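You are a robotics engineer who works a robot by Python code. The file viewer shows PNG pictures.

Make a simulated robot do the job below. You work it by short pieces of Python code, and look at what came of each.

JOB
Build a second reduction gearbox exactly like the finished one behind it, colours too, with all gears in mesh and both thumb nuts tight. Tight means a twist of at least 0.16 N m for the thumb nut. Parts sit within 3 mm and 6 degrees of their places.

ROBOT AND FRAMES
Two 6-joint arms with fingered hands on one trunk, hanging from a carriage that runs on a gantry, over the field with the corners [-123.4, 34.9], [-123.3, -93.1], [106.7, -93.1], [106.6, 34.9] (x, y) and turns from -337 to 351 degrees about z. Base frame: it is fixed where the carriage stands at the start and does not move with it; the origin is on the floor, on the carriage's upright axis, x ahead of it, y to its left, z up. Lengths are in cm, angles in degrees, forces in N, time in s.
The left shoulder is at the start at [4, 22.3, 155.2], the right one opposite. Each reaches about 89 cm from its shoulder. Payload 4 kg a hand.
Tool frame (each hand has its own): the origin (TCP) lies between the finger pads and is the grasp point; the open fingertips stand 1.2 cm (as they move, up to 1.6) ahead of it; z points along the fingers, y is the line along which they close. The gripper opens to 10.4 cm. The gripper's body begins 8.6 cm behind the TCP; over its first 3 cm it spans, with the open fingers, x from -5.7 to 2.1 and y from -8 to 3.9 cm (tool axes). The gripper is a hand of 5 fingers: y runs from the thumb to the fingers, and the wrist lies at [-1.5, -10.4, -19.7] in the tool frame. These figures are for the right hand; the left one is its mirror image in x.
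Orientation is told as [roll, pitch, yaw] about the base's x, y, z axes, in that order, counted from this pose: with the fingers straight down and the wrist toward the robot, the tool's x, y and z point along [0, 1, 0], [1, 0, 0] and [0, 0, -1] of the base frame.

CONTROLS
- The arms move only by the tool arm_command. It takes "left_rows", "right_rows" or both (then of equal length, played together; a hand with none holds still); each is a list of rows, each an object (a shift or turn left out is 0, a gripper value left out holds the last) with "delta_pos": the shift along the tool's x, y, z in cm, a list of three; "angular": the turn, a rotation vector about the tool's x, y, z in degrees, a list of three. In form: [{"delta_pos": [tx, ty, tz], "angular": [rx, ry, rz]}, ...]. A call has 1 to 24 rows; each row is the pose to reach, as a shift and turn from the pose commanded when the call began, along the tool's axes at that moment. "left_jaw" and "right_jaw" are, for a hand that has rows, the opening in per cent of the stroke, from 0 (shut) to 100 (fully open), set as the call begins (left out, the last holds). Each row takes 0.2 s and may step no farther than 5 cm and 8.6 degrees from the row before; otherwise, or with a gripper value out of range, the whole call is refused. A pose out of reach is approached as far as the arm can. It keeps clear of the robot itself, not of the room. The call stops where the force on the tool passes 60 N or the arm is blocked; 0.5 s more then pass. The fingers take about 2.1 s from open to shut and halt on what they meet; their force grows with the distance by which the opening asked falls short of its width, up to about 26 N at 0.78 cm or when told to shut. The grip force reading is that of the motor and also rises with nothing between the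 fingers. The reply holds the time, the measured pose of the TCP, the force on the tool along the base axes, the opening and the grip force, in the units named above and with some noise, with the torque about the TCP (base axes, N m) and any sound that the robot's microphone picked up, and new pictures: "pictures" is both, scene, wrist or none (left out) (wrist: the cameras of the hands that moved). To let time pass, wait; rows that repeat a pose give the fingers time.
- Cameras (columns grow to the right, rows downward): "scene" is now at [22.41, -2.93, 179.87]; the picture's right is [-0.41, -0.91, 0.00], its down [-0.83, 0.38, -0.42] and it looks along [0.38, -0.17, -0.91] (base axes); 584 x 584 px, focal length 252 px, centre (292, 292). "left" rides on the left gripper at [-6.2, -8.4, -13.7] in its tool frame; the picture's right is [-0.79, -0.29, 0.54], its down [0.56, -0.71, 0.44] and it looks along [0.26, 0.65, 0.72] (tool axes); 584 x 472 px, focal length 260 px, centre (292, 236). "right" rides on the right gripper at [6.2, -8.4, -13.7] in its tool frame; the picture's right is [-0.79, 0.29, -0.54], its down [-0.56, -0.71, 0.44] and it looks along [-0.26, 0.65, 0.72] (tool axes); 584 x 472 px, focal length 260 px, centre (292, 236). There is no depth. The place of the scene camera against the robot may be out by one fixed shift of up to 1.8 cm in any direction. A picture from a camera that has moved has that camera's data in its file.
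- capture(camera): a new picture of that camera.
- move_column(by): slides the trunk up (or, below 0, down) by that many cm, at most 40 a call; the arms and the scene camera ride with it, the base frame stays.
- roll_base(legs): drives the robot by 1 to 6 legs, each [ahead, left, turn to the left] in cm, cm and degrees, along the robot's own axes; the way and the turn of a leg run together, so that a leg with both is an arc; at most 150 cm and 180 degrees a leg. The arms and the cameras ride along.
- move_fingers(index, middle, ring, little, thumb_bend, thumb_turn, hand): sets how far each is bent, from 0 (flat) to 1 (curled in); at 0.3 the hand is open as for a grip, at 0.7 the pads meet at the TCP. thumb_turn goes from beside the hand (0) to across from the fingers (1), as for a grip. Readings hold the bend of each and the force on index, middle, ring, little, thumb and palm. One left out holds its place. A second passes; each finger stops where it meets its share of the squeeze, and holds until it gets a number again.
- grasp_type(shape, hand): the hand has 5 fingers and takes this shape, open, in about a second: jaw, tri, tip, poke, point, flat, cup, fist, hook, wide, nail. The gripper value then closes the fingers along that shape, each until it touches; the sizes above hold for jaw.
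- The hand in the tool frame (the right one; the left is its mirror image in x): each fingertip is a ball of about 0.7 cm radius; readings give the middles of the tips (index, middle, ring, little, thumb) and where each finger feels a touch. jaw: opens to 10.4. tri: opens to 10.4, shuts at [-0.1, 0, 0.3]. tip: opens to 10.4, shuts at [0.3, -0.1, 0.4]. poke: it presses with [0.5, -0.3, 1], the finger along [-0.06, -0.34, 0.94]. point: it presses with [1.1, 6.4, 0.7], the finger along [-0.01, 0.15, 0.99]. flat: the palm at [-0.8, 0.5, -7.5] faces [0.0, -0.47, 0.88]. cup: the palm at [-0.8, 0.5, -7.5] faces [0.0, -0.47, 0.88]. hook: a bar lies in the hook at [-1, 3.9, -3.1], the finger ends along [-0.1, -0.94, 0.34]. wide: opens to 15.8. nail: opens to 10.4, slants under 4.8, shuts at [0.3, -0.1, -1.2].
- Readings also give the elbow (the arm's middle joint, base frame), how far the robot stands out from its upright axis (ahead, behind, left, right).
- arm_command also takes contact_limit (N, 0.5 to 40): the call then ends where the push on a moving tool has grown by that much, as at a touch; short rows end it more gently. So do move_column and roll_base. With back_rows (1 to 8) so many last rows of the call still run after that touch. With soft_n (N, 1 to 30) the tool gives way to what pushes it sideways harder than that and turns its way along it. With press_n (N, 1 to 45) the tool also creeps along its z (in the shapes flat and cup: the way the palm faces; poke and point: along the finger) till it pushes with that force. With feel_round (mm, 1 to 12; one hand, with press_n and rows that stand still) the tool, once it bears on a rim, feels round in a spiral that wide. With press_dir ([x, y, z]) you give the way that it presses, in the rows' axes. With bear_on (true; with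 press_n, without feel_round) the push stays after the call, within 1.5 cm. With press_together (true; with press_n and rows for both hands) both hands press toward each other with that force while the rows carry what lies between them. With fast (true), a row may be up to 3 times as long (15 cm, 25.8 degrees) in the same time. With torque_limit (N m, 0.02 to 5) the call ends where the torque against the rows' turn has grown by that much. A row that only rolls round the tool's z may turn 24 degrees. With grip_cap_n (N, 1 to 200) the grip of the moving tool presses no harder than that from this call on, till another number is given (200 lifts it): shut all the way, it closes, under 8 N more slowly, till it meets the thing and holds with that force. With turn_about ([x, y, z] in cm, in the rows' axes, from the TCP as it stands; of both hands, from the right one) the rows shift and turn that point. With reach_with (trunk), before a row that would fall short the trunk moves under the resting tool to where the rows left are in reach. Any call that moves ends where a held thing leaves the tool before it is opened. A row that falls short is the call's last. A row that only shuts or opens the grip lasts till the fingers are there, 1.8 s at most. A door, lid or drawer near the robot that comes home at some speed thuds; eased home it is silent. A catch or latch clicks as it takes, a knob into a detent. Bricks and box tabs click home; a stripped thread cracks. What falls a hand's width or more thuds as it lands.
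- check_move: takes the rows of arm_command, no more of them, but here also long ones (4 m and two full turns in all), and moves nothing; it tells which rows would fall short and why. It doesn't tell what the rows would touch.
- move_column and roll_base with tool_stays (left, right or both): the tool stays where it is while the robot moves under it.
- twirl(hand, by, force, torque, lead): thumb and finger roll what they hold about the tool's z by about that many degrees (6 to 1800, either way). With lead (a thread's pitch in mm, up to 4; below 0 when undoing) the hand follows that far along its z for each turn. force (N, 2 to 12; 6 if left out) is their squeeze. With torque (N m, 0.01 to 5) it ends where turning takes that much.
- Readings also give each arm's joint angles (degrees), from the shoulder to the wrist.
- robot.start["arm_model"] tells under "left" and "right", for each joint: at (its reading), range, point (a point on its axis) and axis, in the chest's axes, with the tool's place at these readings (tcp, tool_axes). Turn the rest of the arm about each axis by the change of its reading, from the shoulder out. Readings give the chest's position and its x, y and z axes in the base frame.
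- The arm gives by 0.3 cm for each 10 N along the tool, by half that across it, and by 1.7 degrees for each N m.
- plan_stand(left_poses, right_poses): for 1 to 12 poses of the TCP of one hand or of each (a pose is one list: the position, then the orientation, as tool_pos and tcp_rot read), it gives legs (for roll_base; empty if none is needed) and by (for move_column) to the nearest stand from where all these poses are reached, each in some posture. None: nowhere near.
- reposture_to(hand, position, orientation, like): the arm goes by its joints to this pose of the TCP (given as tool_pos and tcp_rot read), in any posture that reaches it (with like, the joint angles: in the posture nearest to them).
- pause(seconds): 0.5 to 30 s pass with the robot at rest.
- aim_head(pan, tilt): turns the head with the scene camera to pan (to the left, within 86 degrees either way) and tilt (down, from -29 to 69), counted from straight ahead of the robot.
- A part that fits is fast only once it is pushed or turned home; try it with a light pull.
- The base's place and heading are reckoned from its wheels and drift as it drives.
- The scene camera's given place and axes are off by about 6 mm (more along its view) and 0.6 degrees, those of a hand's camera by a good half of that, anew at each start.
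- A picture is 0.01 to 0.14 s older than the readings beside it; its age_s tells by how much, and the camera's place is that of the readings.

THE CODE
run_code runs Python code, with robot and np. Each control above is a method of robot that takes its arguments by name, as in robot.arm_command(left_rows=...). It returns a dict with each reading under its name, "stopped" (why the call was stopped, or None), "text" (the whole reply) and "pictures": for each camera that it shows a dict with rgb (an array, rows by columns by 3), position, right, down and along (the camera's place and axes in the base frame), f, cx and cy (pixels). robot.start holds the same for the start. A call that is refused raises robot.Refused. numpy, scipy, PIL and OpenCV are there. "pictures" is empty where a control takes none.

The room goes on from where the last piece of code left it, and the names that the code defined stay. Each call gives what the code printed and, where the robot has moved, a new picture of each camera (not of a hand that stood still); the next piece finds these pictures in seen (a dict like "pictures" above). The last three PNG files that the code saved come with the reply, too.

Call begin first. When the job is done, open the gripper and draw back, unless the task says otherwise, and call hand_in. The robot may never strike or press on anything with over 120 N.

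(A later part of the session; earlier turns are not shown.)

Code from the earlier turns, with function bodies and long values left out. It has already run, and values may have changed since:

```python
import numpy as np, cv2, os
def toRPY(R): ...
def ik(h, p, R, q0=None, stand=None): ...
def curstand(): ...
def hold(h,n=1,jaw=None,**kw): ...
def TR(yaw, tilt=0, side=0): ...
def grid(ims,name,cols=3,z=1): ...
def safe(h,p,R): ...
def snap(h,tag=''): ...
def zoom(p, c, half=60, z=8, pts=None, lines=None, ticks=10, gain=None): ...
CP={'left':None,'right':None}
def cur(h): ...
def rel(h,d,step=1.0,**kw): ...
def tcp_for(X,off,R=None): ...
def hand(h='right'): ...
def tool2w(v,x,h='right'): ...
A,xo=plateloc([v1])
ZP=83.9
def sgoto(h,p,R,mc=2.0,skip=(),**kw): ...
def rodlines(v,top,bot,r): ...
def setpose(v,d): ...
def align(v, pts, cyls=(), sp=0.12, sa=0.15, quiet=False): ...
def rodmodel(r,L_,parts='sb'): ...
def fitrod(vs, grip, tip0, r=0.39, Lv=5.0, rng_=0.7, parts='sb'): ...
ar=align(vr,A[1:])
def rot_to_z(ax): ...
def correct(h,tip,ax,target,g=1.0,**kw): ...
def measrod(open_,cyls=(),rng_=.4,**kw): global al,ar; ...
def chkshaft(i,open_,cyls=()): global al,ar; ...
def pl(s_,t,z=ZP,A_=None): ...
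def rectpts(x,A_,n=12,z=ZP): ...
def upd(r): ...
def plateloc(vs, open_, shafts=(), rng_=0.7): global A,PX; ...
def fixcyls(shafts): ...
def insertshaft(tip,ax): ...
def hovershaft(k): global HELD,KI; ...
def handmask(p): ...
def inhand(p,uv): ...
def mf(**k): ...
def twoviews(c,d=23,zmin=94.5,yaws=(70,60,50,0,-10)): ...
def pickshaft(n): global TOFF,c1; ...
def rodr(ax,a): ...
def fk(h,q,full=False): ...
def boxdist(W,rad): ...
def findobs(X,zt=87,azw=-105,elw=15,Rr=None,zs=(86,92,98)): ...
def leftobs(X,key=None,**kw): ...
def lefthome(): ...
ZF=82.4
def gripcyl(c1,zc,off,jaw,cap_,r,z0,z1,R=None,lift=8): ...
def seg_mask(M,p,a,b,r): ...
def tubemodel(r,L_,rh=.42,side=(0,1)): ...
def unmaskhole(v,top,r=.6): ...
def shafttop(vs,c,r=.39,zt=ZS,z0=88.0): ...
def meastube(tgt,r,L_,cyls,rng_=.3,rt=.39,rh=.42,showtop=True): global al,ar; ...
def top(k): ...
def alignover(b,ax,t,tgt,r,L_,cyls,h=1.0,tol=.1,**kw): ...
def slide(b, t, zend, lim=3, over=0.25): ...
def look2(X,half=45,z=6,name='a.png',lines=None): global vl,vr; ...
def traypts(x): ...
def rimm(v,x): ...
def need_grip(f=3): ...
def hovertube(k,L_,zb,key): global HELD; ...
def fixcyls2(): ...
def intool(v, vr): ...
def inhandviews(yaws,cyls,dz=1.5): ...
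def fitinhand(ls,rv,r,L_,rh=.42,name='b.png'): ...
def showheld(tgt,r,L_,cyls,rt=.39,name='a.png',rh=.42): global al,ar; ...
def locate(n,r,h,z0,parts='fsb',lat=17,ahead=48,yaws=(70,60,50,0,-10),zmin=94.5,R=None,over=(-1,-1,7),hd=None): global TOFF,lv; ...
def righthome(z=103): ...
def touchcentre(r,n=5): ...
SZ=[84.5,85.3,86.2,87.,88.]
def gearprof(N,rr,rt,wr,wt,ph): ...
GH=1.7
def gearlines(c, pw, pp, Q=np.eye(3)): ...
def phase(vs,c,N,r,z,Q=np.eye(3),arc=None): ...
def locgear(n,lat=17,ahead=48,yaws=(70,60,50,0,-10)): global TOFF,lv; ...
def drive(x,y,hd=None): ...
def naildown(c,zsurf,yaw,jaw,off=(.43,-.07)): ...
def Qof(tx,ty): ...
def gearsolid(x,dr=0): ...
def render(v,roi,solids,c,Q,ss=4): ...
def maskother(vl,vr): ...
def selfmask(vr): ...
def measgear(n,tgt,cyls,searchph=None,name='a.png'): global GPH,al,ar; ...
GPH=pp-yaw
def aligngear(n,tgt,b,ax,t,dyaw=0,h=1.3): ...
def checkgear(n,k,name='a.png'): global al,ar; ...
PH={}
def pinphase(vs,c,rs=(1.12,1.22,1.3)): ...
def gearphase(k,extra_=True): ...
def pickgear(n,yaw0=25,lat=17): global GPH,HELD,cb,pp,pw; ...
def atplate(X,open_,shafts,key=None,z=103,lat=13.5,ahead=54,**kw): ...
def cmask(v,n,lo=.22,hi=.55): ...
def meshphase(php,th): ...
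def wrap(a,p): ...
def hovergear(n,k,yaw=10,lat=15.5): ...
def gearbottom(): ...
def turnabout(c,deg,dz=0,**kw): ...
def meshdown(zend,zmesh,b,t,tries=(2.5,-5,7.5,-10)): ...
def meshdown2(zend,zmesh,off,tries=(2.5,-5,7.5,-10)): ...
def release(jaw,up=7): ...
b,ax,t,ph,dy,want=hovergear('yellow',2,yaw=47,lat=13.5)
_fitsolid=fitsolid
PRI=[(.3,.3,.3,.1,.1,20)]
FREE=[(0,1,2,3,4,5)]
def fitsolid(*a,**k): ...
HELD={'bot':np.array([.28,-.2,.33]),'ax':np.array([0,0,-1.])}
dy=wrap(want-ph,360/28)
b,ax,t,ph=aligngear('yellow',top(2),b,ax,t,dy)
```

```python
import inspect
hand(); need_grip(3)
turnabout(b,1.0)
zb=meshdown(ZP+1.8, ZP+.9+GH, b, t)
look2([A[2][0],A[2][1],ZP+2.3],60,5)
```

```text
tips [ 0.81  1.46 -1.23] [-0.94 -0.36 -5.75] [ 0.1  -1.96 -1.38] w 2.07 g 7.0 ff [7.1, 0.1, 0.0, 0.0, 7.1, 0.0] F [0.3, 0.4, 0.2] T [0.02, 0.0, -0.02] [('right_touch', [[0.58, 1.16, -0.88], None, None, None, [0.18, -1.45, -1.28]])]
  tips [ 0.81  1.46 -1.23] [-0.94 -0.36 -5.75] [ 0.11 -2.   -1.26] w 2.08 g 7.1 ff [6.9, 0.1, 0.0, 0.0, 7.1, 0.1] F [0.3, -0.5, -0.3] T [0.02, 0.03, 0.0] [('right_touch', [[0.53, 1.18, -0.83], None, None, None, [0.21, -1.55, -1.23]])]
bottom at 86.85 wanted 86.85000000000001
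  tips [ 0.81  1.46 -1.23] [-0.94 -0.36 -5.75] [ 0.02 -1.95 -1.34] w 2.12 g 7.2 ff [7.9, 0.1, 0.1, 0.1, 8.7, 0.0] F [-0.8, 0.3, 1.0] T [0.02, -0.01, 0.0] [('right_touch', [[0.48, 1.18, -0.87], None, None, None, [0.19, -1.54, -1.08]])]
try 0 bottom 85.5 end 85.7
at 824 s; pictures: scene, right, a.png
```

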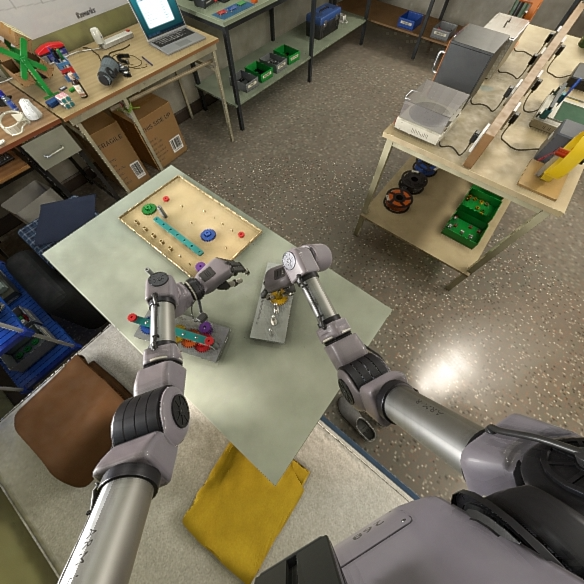

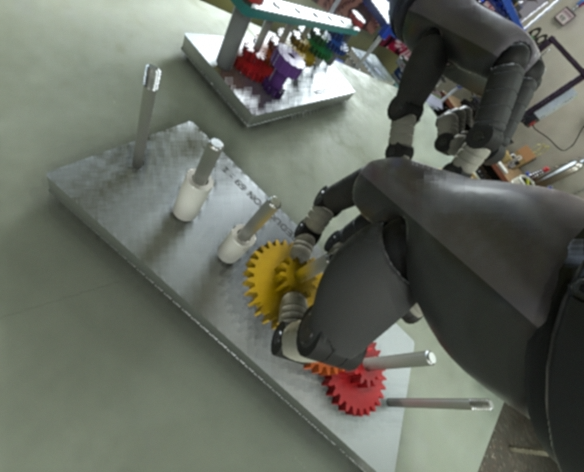

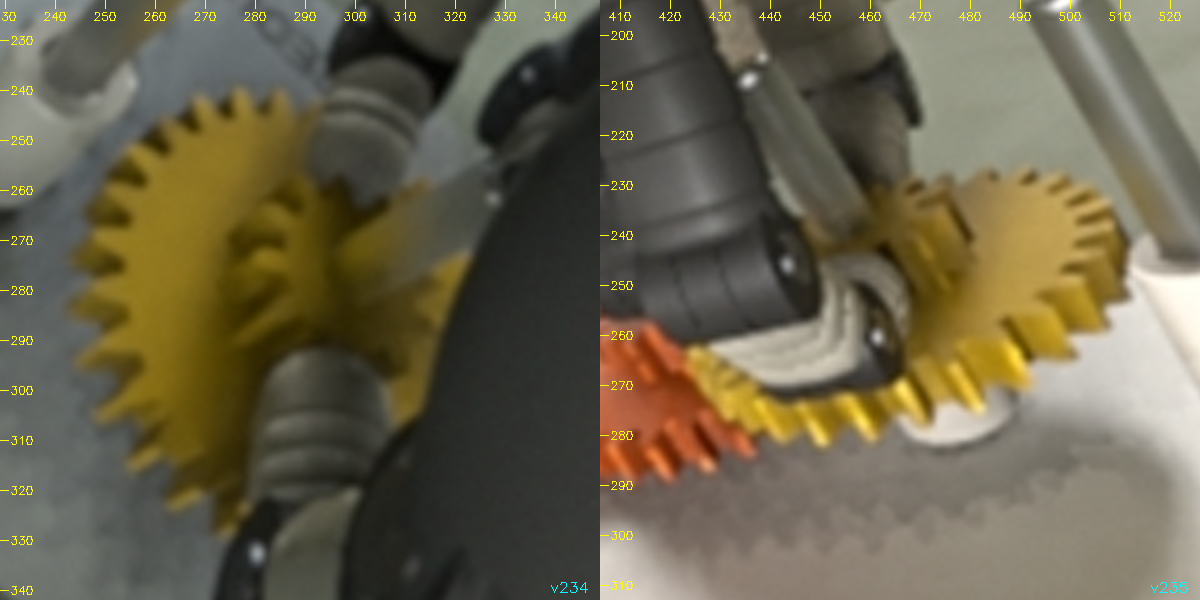

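```python
release(36,8); SZ[2]=87.8
print(checkgear('yellow',2,'b.png'))
PH[2]=gearphase(2); print(PH)
```

```text
tips [ 0.83  2.71 -1.33] [-0.96 -0.39 -4.77] [-0.03 -2.68 -1.35] w 4.18 g 7.2 ff [0.5, 0.0, 0.0, 0.1, 0.3, 0.0] F [0.6, -0.8, 0.3] T [-0.02, 0.03, 0.0] [('right_touch', [[1.07, 2.12, -0.55], None, None, None, [0.16, -2.58, -0.5]])]
   ['stopped in row 1 (right hand): the held thing left the tool; the commanded pose is now the measured one']
STOPPED stopped in row 1 (right hand): the held thing left the tool; the commanded pose is now the measured one
yellow height above its place 0.08 wheel 5.5 [(np.float64(5.5), np.float64(0.42))] pinion 5.9 [(np.float64(5.9), np.float64(0.32))] -> 5.5 diff -0.4
(np.float64(5.513373680919573), np.float64(0.07754623584942522))
wheel 5.5 [(np.float64(5.7), np.float64(0.25)), (np.float64(5.4), np.float64(0.54))] pinion 5.8 [(5.1, 0.062), (6.0, 0.198)] -> 5.5 diff -0.3
{0: np.float64(-3.5156978569073636), 1: 8.2, 2: np.float64(5.517323170024594)}
at 834 s; pictures: scene, right, b.png, a.png
```

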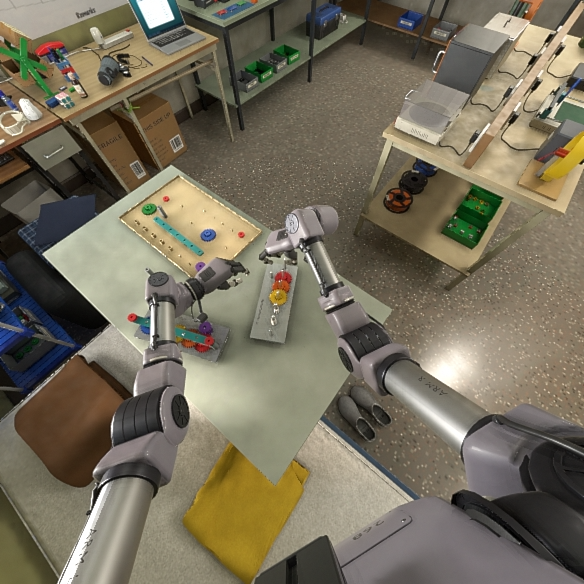

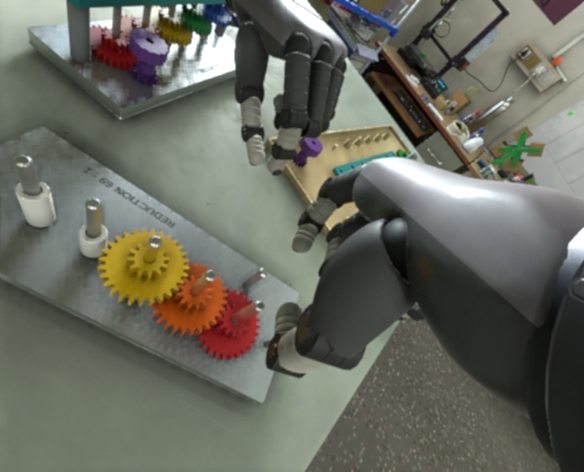

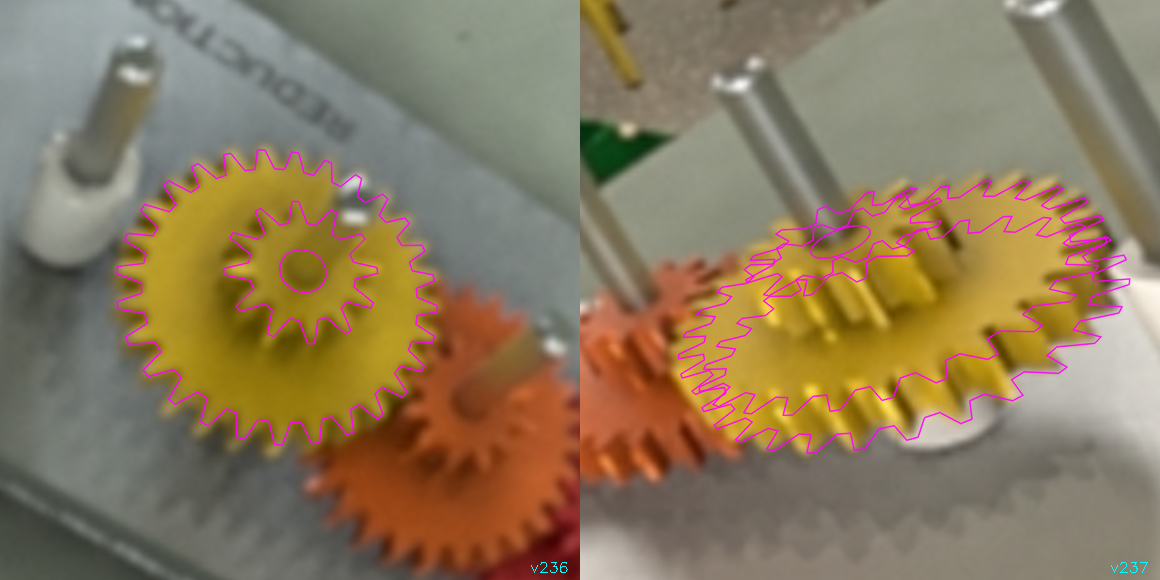

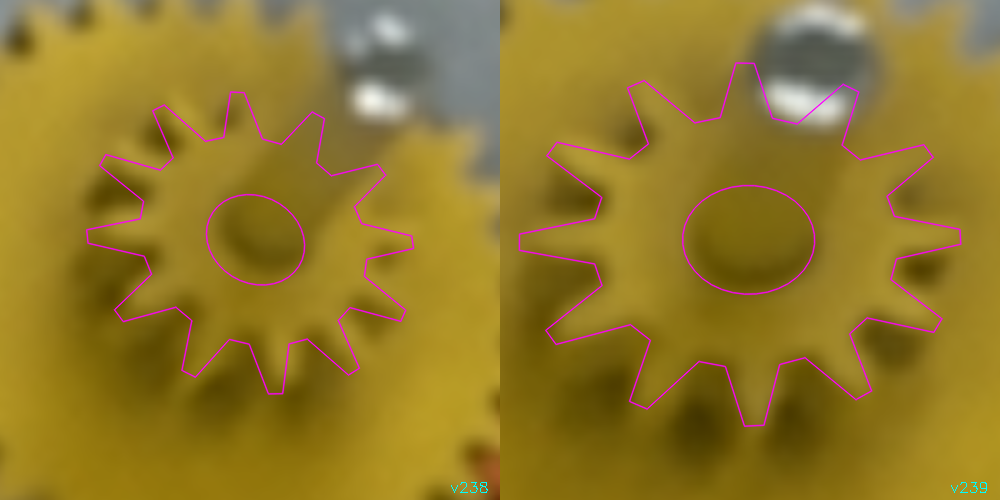

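```python
cb,pw,pp=locgear('green')
print(cb,pw,pp,curstand())
```

```text
drive None [ 82.    23.44 -27.48 138.08] []
loc [115.91 -13.67] shift [ 0.02 -0.09] score 1.6 [(240, 24, 0.79), (241, 23, 0.68)]
hole [115.91 -13.7   84.1 ] [[-0.3, 0.0], [0.2, -0.2]]
wheel -0.21560434851021607 [(np.float64(-0.2), np.float64(0.55)), (np.float64(-0.3), np.float64(0.53))] pinion -0.09879234989138354 [(np.float64(0.3), np.float64(0.4)), (np.float64(-0.4), np.float64(0.59))]
[115.91 -13.68  82.4 ] -0.21560434851021607 -0.09879234989138354 [81.98, 23.39, np.float64(-27.472194852273162), 137.94]
at 848 s; pictures: scene, right, left, a.png
```

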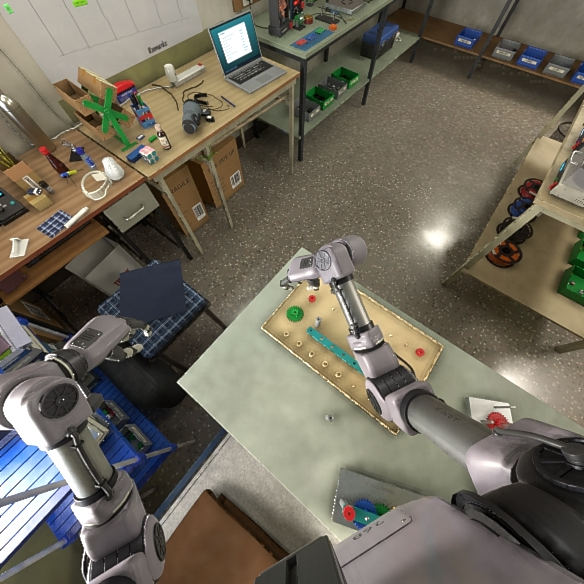

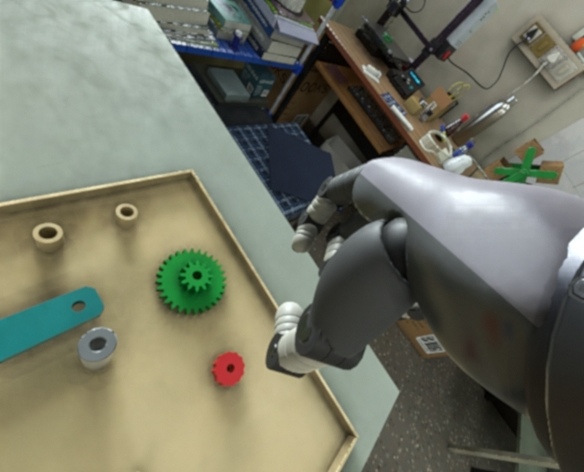

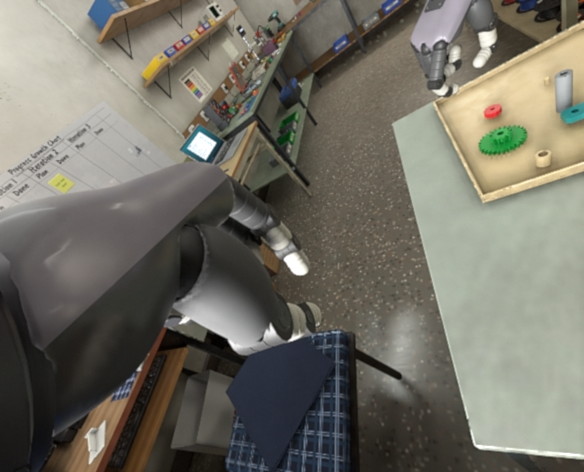

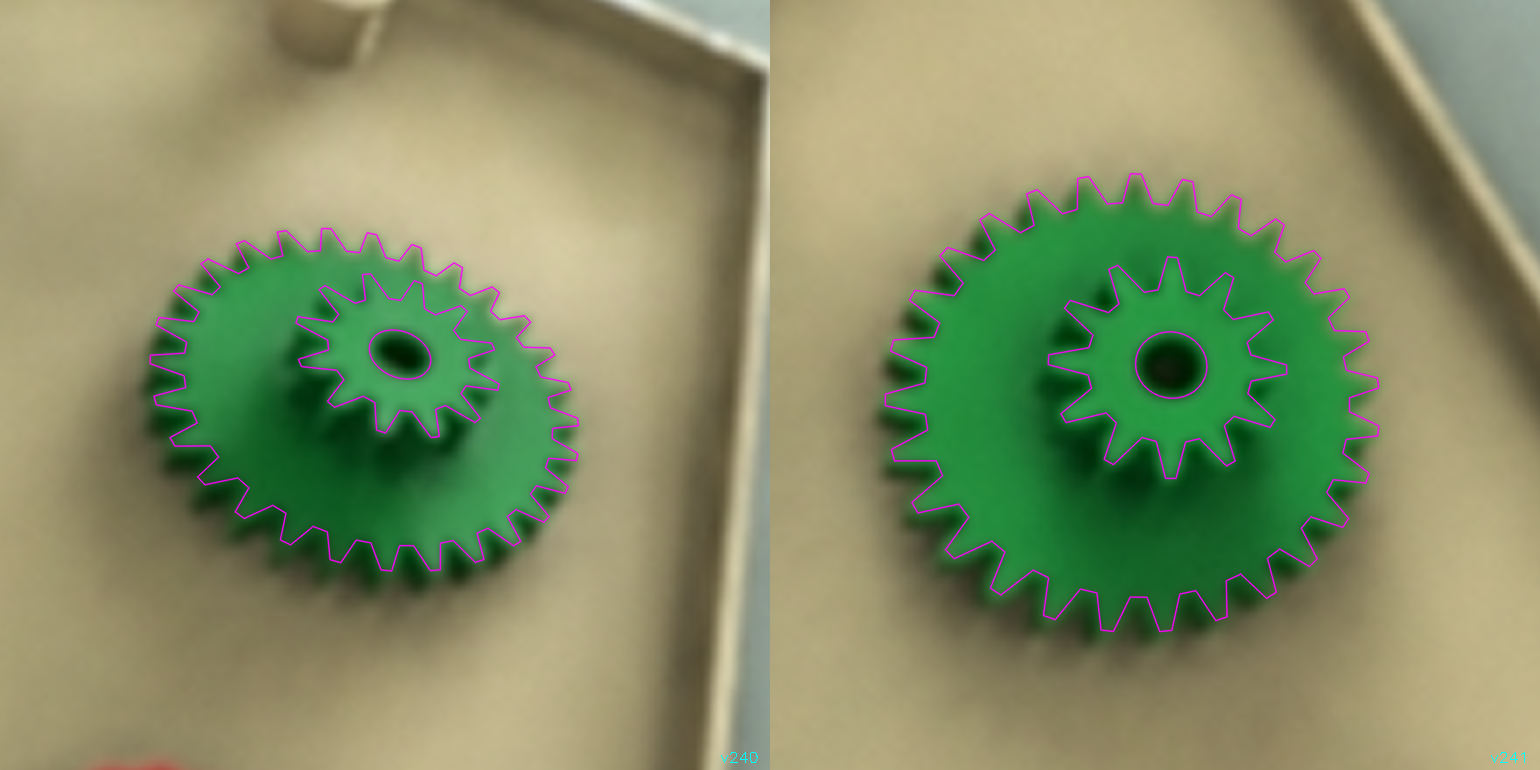

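```python
def grabgear(cb,pw,pp,yaw0):
    global HELD,GPH
    cand=pw+np.arange(-3,4)*360/28; e=(cand-pp+15)%30-15; ph=cand[np.abs(e).argmin()]
    yaw=ph+25+30*np.round((yaw0-ph-25)/30); print('yaw',yaw,'phase',ph)
    p=naildown(cb,ZF+.75,yaw,38)
    if abs(p[2]-82.78)>.25: raise RuntimeError('height')
    hold('right',3,press_n=3); hold('right',10,jaw=0,grip_cap_n=7,press_n=3); CP['right']=None; hand(); v1=snap('right')
    rel('right',[0,0,1.6],step=.4); upd(robot.pause(seconds=2.5)); hand(); need_grip(2); v2=snap('right')
    rel('right',[0,0,8],step=1.5); hand(); need_grip(3); v3=snap('right')
    HELD={'bot':np.array([.28,-.2,.3]),'ax':np.array([0,0,-1.])}; GPH=ph-yaw
    grid([zoom(v,(295,280),55,4,ticks=0) for v in(v1,v2,v3)],'a.png',3)
for y in (24.8,54.8):
    R=TR(y); g=tcp_for(cb+[0,0,.4],[.43,-.07,0],R); print(y,safe('right',g,R)[0],ik('right',g,R)[0])
R=TR(54.8); ok=safe('right',tcp_for(cb+[0,0,.4],[.43,-.07,0],R),R)[0]
grabgear(cb,pw,pp,55 if ok else 25)
```

```text
24.8 True [  6.59  -1.77   0.    91.7   27.68 -75.59 -53.97]
54.8 True [ 15.79   0.62   0.    80.9   37.22 -90.77 -79.9 ]
yaw 54.78439565148979 phase -0.21560434851021607
   ["stopped in row 17 (right hand): the force on the tool changed by as much as was asked; the commanded pose now lies on the row's line, as far along as the tool got"]
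STOPPED stopped in row 17 (right hand): the force on the tool changed by as much as was asked; the commanded pose now lies on the row's line, as far along as the tool got
  tips [ 0.78  2.6  -1.22] [-1.06 -0.4  -4.66] [-0.06 -2.7  -1.3 ] w 3.83 g 0.0 ff [1.0, 0.0, 0.0, 0.0, 0.1, 0.1] F [-1.2, -0.5, 0.6] T [0.03, -0.01, 0.01] [('right_touch', [[1.21, 2.19, -0.48], None, None, None, None])]
tcp [116.34 -14.    82.83] [ 0.03 -0.12 -0.32]
  tips [ 0.79  1.56 -1.25] [-0.94 -0.3  -5.61] [-0.01 -2.11 -1.27] w 2.25 g 7.3 ff [8.2, 0.1, 0.0, 0.0, 7.4, 0.1] F [-0.5, 1.1, 3.1] T [0.05, -0.05, -0.05] [('right_touch', [[0.57, 1.3, -0.83], None, None, None, [0.28, -1.46, -1.21]])]
  tips [ 0.72  1.56 -1.07] [-1.01 -0.37 -5.43] [ 0.03 -2.01 -1.31] w 2.0 g 2.9 ff [3.8, 0.1, 0.1, 0.0, 3.7, 0.1] F [0.0, -0.2, -1.1] T [-0.04, -0.01, 0.01] [('right_touch', [[0.53, 1.2, -1.0], None, None, None, [0.23, -1.43, -1.13]])]
  tips [ 0.72  1.56 -1.07] [-1.01 -0.37 -5.43] [ 0.03 -2.01 -1.31] w 2.0 g 2.8 ff [3.7, 0.0, 0.0, 0.0, 3.7, 0.0] F [-0.4, 0.0, -0.5] T [-0.01, 0.0, 0.03] [('right_touch', [[0.5, 1.25, -1.02], None, None, None, [0.13, -1.47, -1.16]])]
at 864 s; pictures: scene, right, a.png
```

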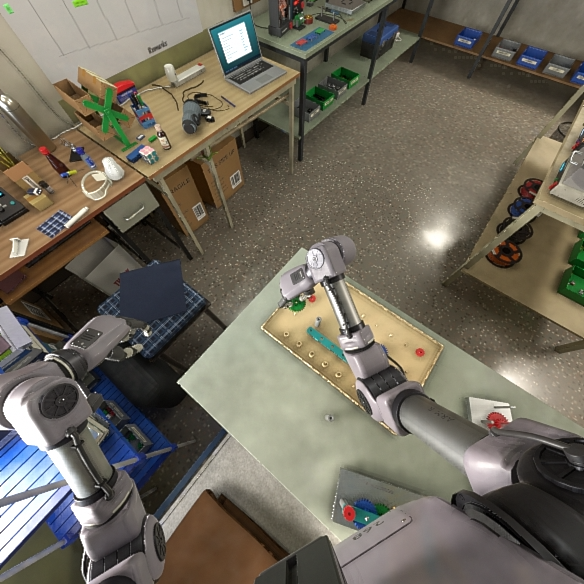

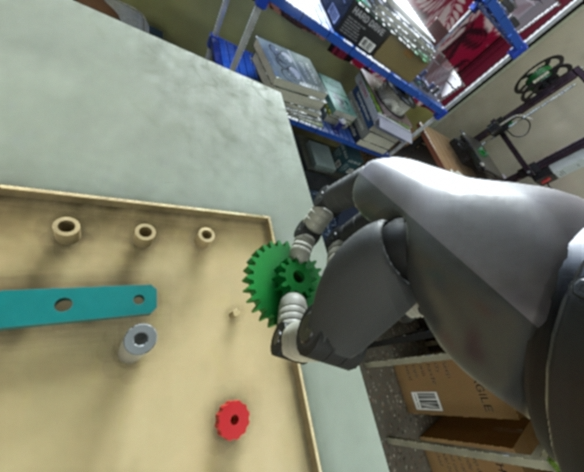

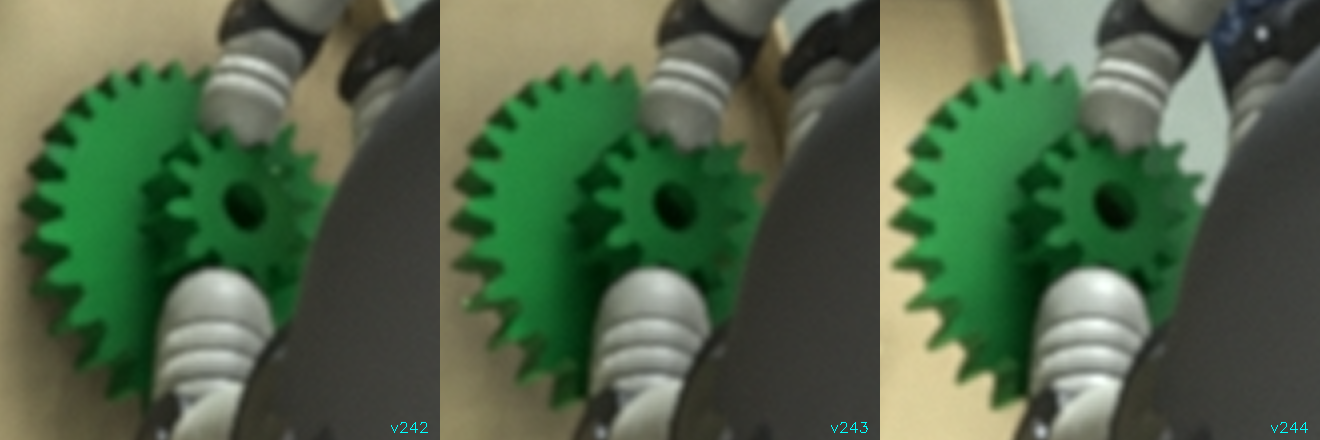

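```python
upd(robot.pause(seconds=2)); hand(); need_grip(3)
b,ax,t,ph,dy,want=hovergear('green',3,yaw=47,lat=13.5)
```

```text
tips [ 0.72  1.56 -1.07] [-1.01 -0.37 -5.43] [ 0.03 -2.01 -1.31] w 2.0 g 3.5 ff [3.7, 0.1, 0.0, 0.0, 3.7, 0.1] F [-0.4, 0.4, 0.1] T [0.02, 0.01, 0.02] [('right_touch', [[0.6, 1.2, -0.99], None, None, None, [0.23, -1.45, -1.23]])]
drive None [  5.48  25.44 -27.47 138.07] []
  plate [-0.01 -0.07  0.08] 0.5 [(245, 52, 0.26)]
  obs az -104 el 20 d 24 [58.02 -6.12 94.8 ]
  tips [ 0.75  1.54 -1.18] [-1.01 -0.25 -5.37] [ 0.08 -2.11 -1.16] w 2.12 g 3.9 ff [4.6, 0.0, 0.0, 0.0, 4.2, 0.0] F [-0.4, -0.3, 0.1] T [-0.02, 0.0, -0.01] [('right_touch', [[0.54, 1.2, -0.88], None, None, None, [0.21, -1.49, -1.22]])]
  align right [ 0.01 -0.08  0.   -0.09  0.03  0.04] holes [] edges [18, 5, 0, 0, 17, 13, 20]
  align left [-0.04 -0.03  0.   -0.04 -0.04 -0.02] holes [] edges [13, 14, 15, 20, 20, 0, 10]
  target [0.01 0.  ] [(246, 0, None), (247, 24, 0.18)]
  gear in tool [ 0.21 -0.14  0.34] tilt [-0.17  0.17] phase -3.9 vs target [ 0.1  -0.03  1.96] hole res [1.14 0.98]
  turn needed -1.9059180159318867
at 881 s; pictures: scene, right, left, a.png
```

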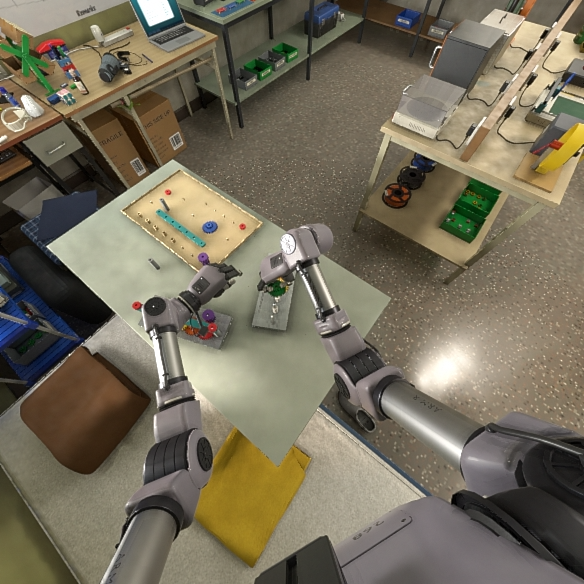

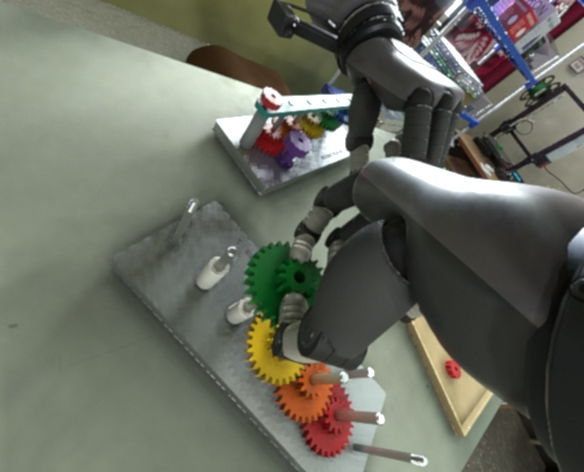

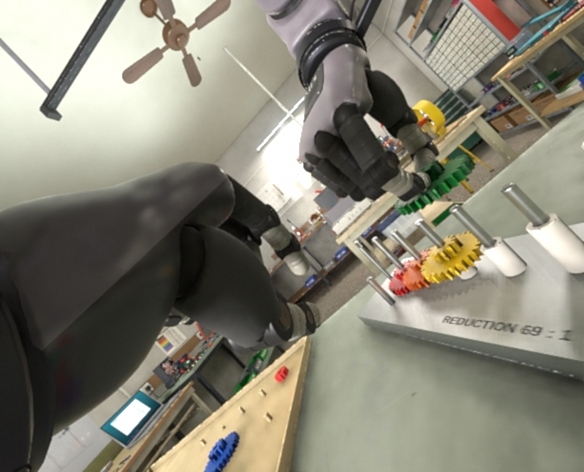

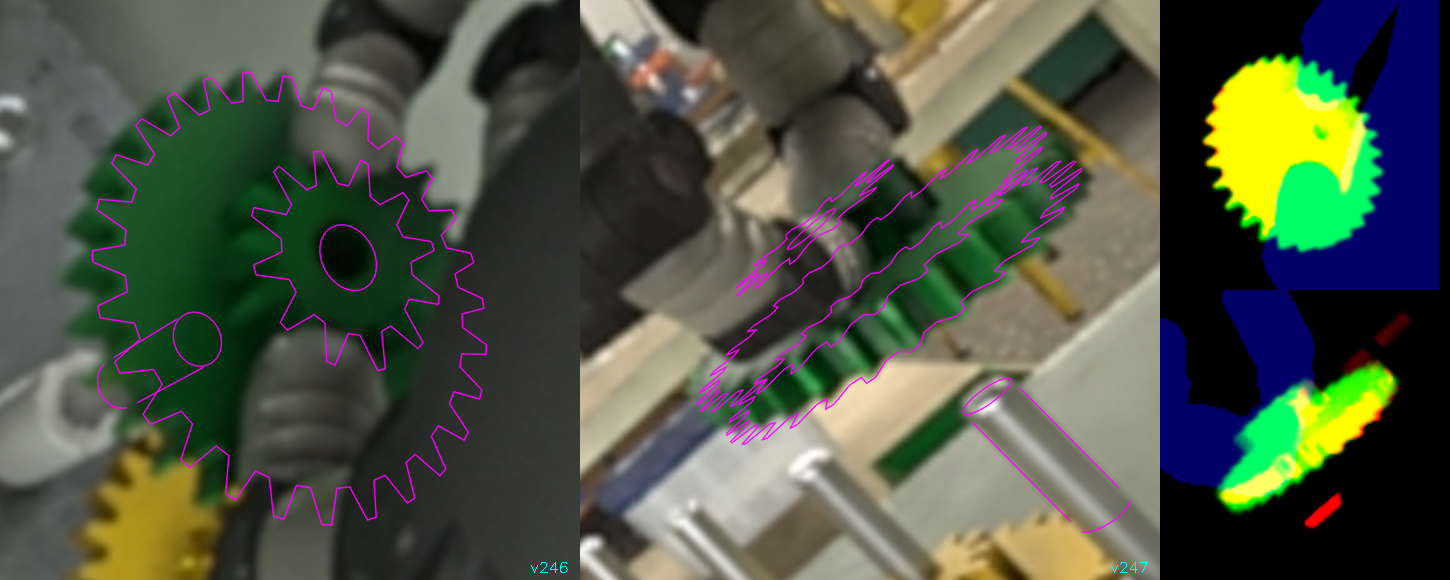

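```python
b,ax,t,ph=aligngear('green',top(3),b,ax,t,dy); print(wrap(want-ph,360/28), toRPY(cur('right')[1]))
```

```text
align right [-0.03  0.01 -0.   -0.05  0.02  0.05] holes [] edges [19, 7, 0, 0, 17, 14, 20]
  align left [-0.04 -0.03  0.   -0.05 -0.04 -0.02] holes [] edges [12, 14, 13, 20, 20, 0, 11]
  target [ 0.01 -0.01] [(248, 0, None), (249, 24, 0.18)]
  gear in tool [ 0.2  -0.09  0.41] tilt [ 0.13 -0.27] phase -5.6 vs target [0.01 0.04 1.26] hole res [0.95 0.76]
-0.2606864298651299 [ 0.16 -0.02 45.12]
at 882 s; pictures: scene, right, a.png
```

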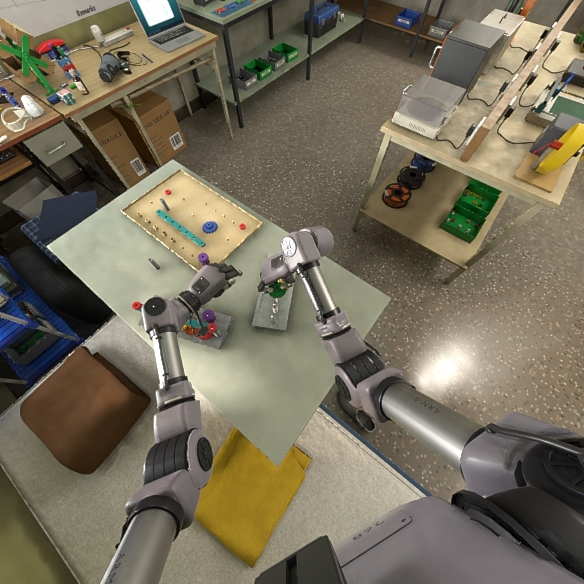

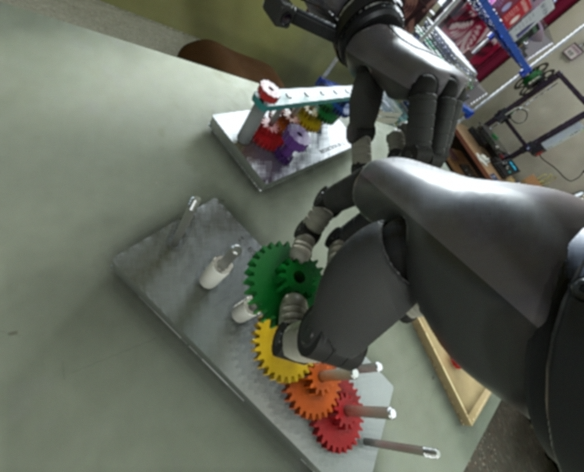

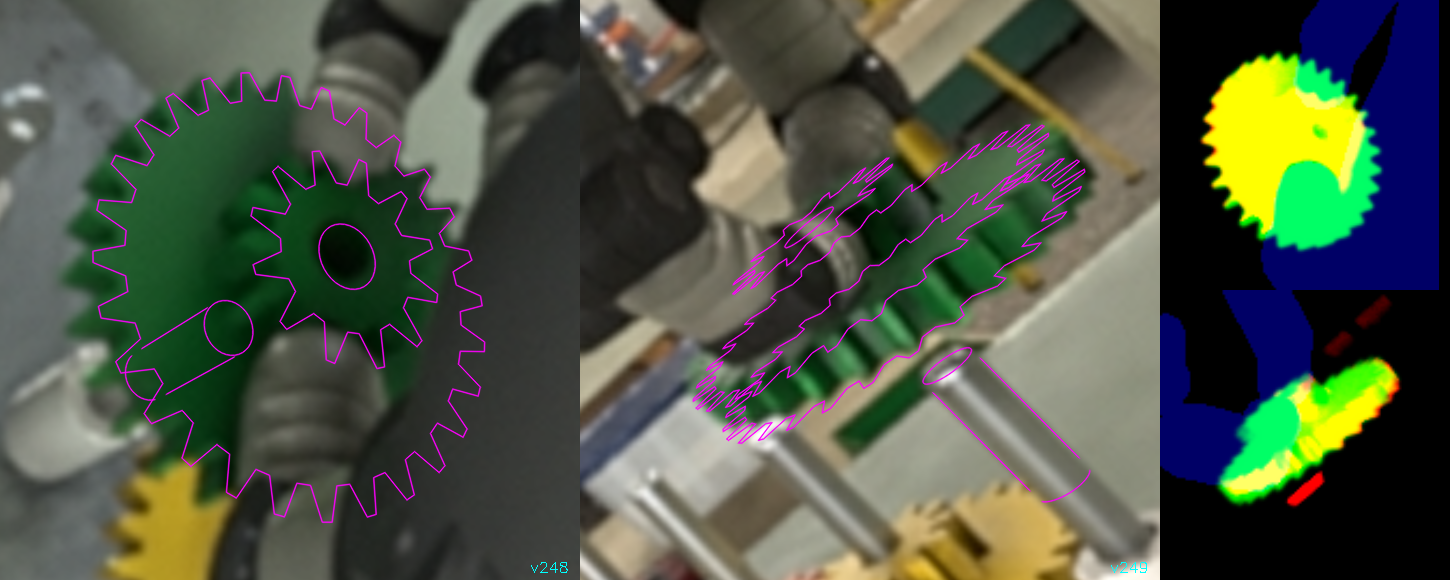

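```python
HELD['bot']=np.array([.26,-.15,.35]); b=tool2w(ar,HELD['bot']); print(b-t)
zb=meshdown(ZP+2.7, ZP+1.8+GH, b, t)
look2([A[3][0],A[3][1],ZP+3.2],60,5)
```

```text
[-0.07  0.04  1.33]
  tips [ 0.75  1.54 -1.18] [-1.04 -0.24 -5.41] [ 0.09 -1.98 -1.28] w 2.01 g 2.8 ff [4.3, 0.0, 0.0, 0.0, 3.9, 0.0] F [0.4, 0.0, -0.9] T [0.01, 0.0, 0.02] [('right_touch', [[0.7, 1.11, -1.09], None, None, None, [0.25, -1.47, -1.29]])]
bottom at 87.75 wanted 87.75
   ["stopped in row 14 (right hand): the force on the tool changed by as much as was asked; the commanded pose now lies on the row's line, as far along as the tool got"]
STOPPED stopped in row 14 (right hand): the force on the tool changed by as much as was asked; the commanded pose now lies on the row's line, as far along as the tool got
  tips [ 0.75  1.54 -1.18] [-1.07 -0.36 -5.52] [ 0.09 -1.98 -1.28] w 2.07 g 4.1 ff [5.6, 0.0, 0.1, 0.0, 5.5, 0.0] F [0.1, 0.1, 1.5] T [-0.02, 0.01, 0.02] [('right_touch', [[0.66, 1.15, -0.85], None, None, None, [0.22, -1.57, -1.26]])]
try 0 bottom 86.62 end 86.60000000000001
at 890 s; pictures: scene, right, a.png
```

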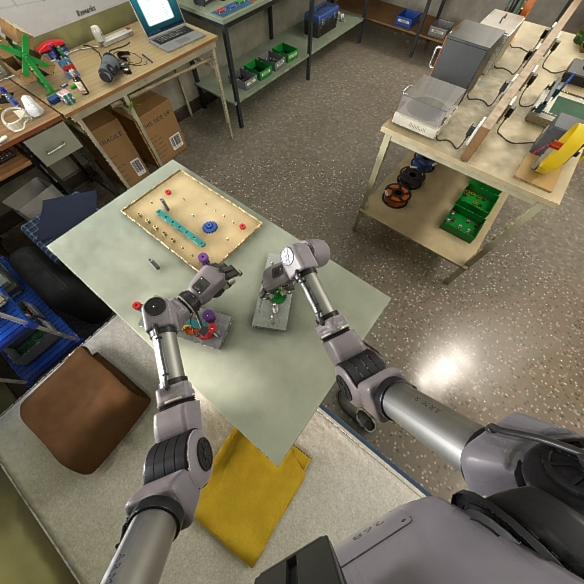

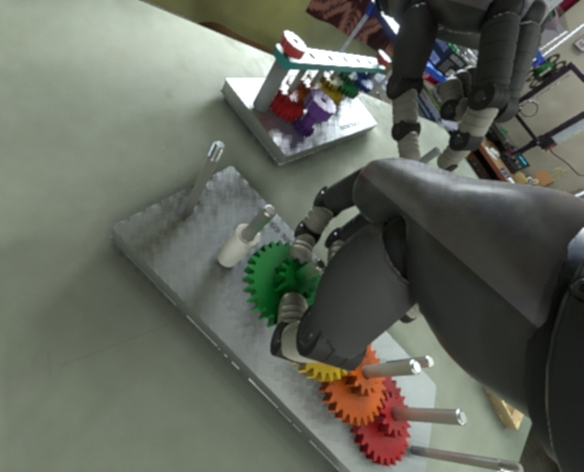

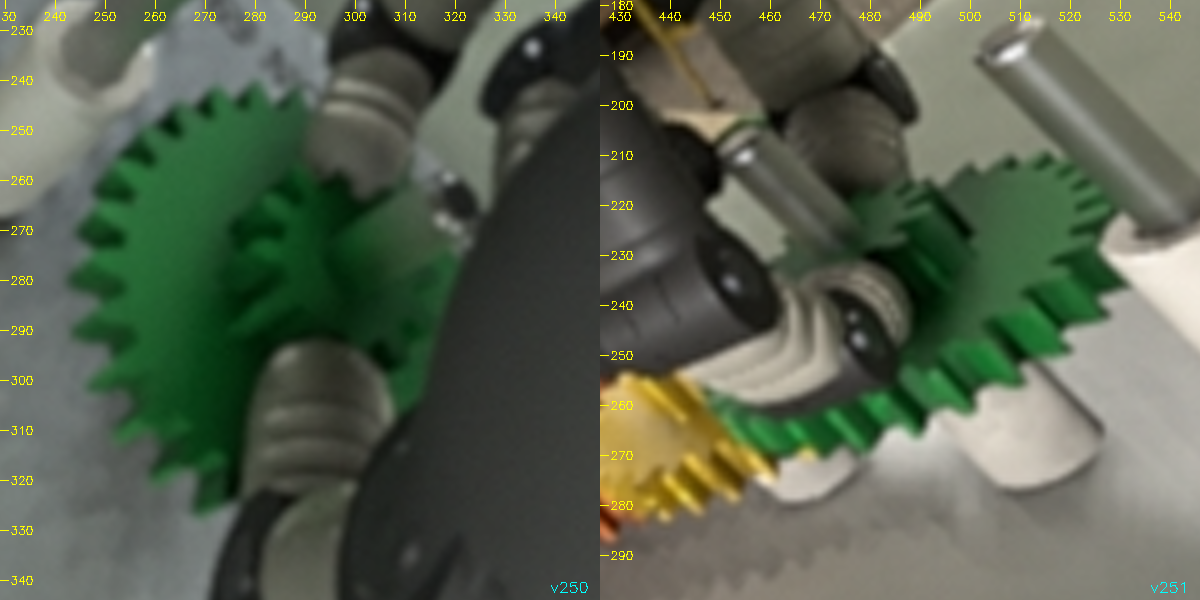

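```python
release(36,8); SZ[3]=88.6
print(checkgear('green',3,'b.png'))
PH[3]=gearphase(3); print(PH)
```

```text
tips [ 0.89  2.82 -1.17] [-0.97 -0.43 -4.74] [ 0.13 -2.94 -1.27] w 4.24 g 6.0 ff [0.4, 0.0, 0.0, 0.1, 0.6, 0.0] F [-0.3, -0.4, 0.8] T [-0.03, 0.02, 0.0] [('right_touch', [[0.91, 2.53, -0.6], None, None, None, [0.56, -2.53, -0.51]])]
   ['stopped in row 1 (right hand): the held thing left the tool; the commanded pose is now the measured one']
STOPPED stopped in row 1 (right hand): the held thing left the tool; the commanded pose is now the measured one
green height above its place 0.06 wheel 5.5 [(np.float64(5.5), np.float64(0.4))] pinion 9.6 [(np.float64(9.6), np.float64(0.21))] -> 69.8 diff 0.2
(np.float64(69.76094663645885), np.float64(0.05947363122939464))
wheel 5.4 [(np.float64(5.3), np.float64(0.41)), (np.float64(5.5), np.float64(0.5))] pinion 10.5 [(10.4, 0.152), (10.5, 0.268)] -> 69.7 diff -0.8
{0: np.float64(-3.5156978569073636), 1: 8.2, 2: np.float64(5.517323170024594), 3: np.float64(69.7025956368809)}
at 900 s; pictures: scene, right, b.png, a.png
```

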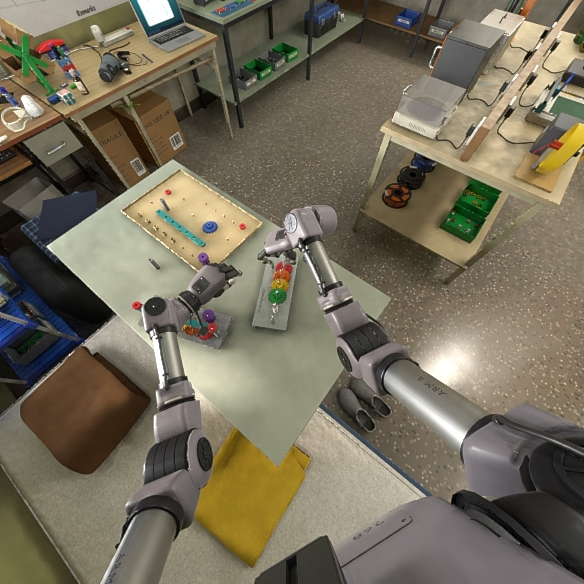

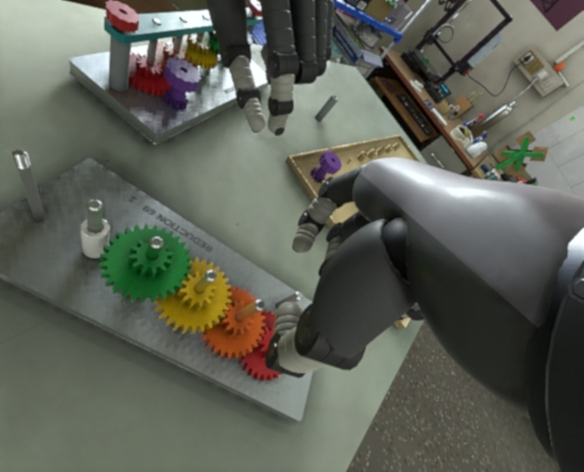

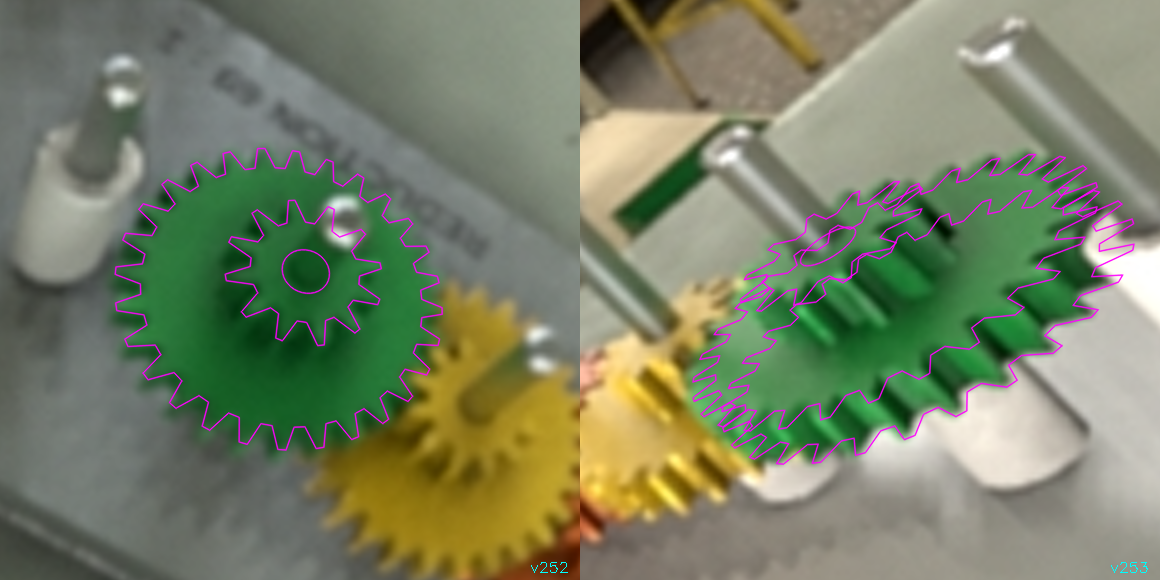

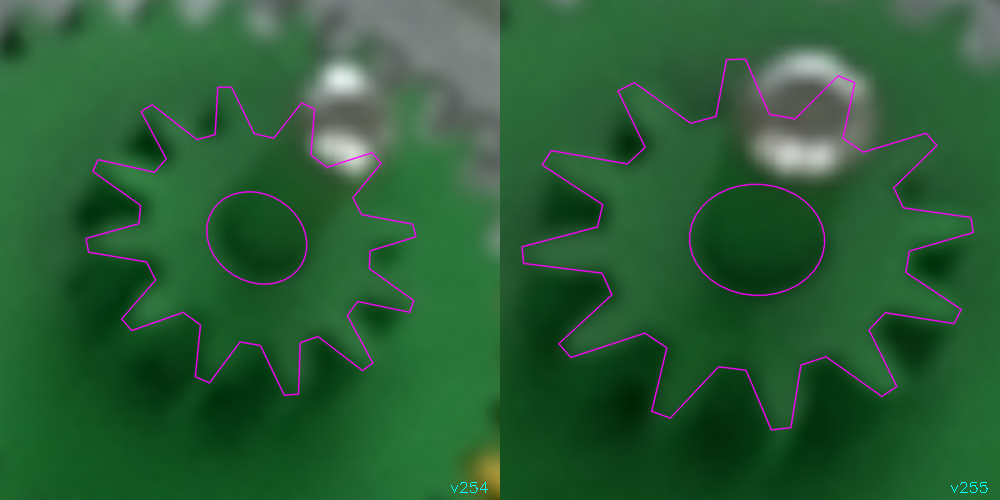

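```python
cb,pw,pp=locgear('blue'); os.replace('a.png','b.png')
print(cb,pw,pp,curstand())
grabgear(cb,pw,pp,25)
```

```text
drive None [ 53.26  17.77 -27.48 138.06] []
loc [ 87.68 -19.58] shift [0.01 0.1 ] score 1.49 [(256, 17, 0.63), (257, 23, 0.66)]
hole [ 87.73 -19.54  83.95] [[-0.5, 0.1], [0.4, -0.4]]
wheel -0.21188320561264049 [(np.float64(-0.1), np.float64(0.42)), (np.float64(-0.3), np.float64(0.49))] pinion 0.21069900126302613 [(np.float64(0.5), np.float64(0.46)), (np.float64(-0.1), np.float64(0.54))]
[ 87.71 -19.56  82.4 ] -0.21188320561264049 0.21069900126302613 [53.28, 17.77, np.float64(-27.47727829821687), 138.06]
yaw 24.78811679438736 phase -0.21188320561264049
   ["stopped in row 17 (right hand): the force on the tool changed by as much as was asked; the commanded pose now lies on the row's line, as far along as the tool got"]
STOPPED stopped in row 17 (right hand): the force on the tool changed by as much as was asked; the commanded pose now lies on the row's line, as far along as the tool got
  tips [ 0.88  2.62 -1.18] [-0.99 -0.36 -4.68] [ 0.11 -2.76 -1.3 ] w 3.87 g 0.1 ff [0.5, 0.0, 0.0, 0.1, 0.0, 0.1] F [0.0, 0.4, -0.1] T [0.02, 0.01, 0.02] [('right_touch', [[1.21, 2.2, -0.55], None, None, None, None])]
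tcp [ 88.01 -19.91  82.75] [ 0.07  0.01 -0.4 ]
  tips [ 0.68  1.54 -1.19] [-1.   -0.28 -5.81] [ 0.04 -2.16 -1.43] w 2.31 g 6.9 ff [7.4, 0.1, 0.0, 0.0, 8.2, 0.0] F [-0.9, 0.4, 4.0] T [0.04, 0.04, 0.05] [('right_touch', [[0.44, 1.36, -0.98], None, None, None, [0.32, -1.54, -1.08]])]
  tips [ 0.73  1.53 -1.18] [-1.   -0.21 -5.87] [ 0.08 -2.   -1.3 ] w 2.19 g 6.8 ff [5.5, 0.0, 0.1, 0.1, 5.7, 0.1] F [-0.2, 0.0, -0.2] T [0.01, 0.02, -0.01] [('right_touch', [[0.56, 1.15, -0.94], None, None, None, [0.15, -1.51, -1.26]])]
  tips [ 0.73  1.53 -1.18] [-1.   -0.21 -5.87] [ 0.08 -2.   -1.3 ] w 2.19 g 7.6 ff [5.5, 0.1, 0.0, 0.0, 5.7, 0.1] F [0.4, -0.3, -0.7] T [0.02, 0.01, 0.03] [('right_touch', [[0.46, 1.08, -0.96], None, None, None, [0.22, -1.51, -1.38]])]
at 928 s; pictures: scene, right, left, b.png, a.png
```

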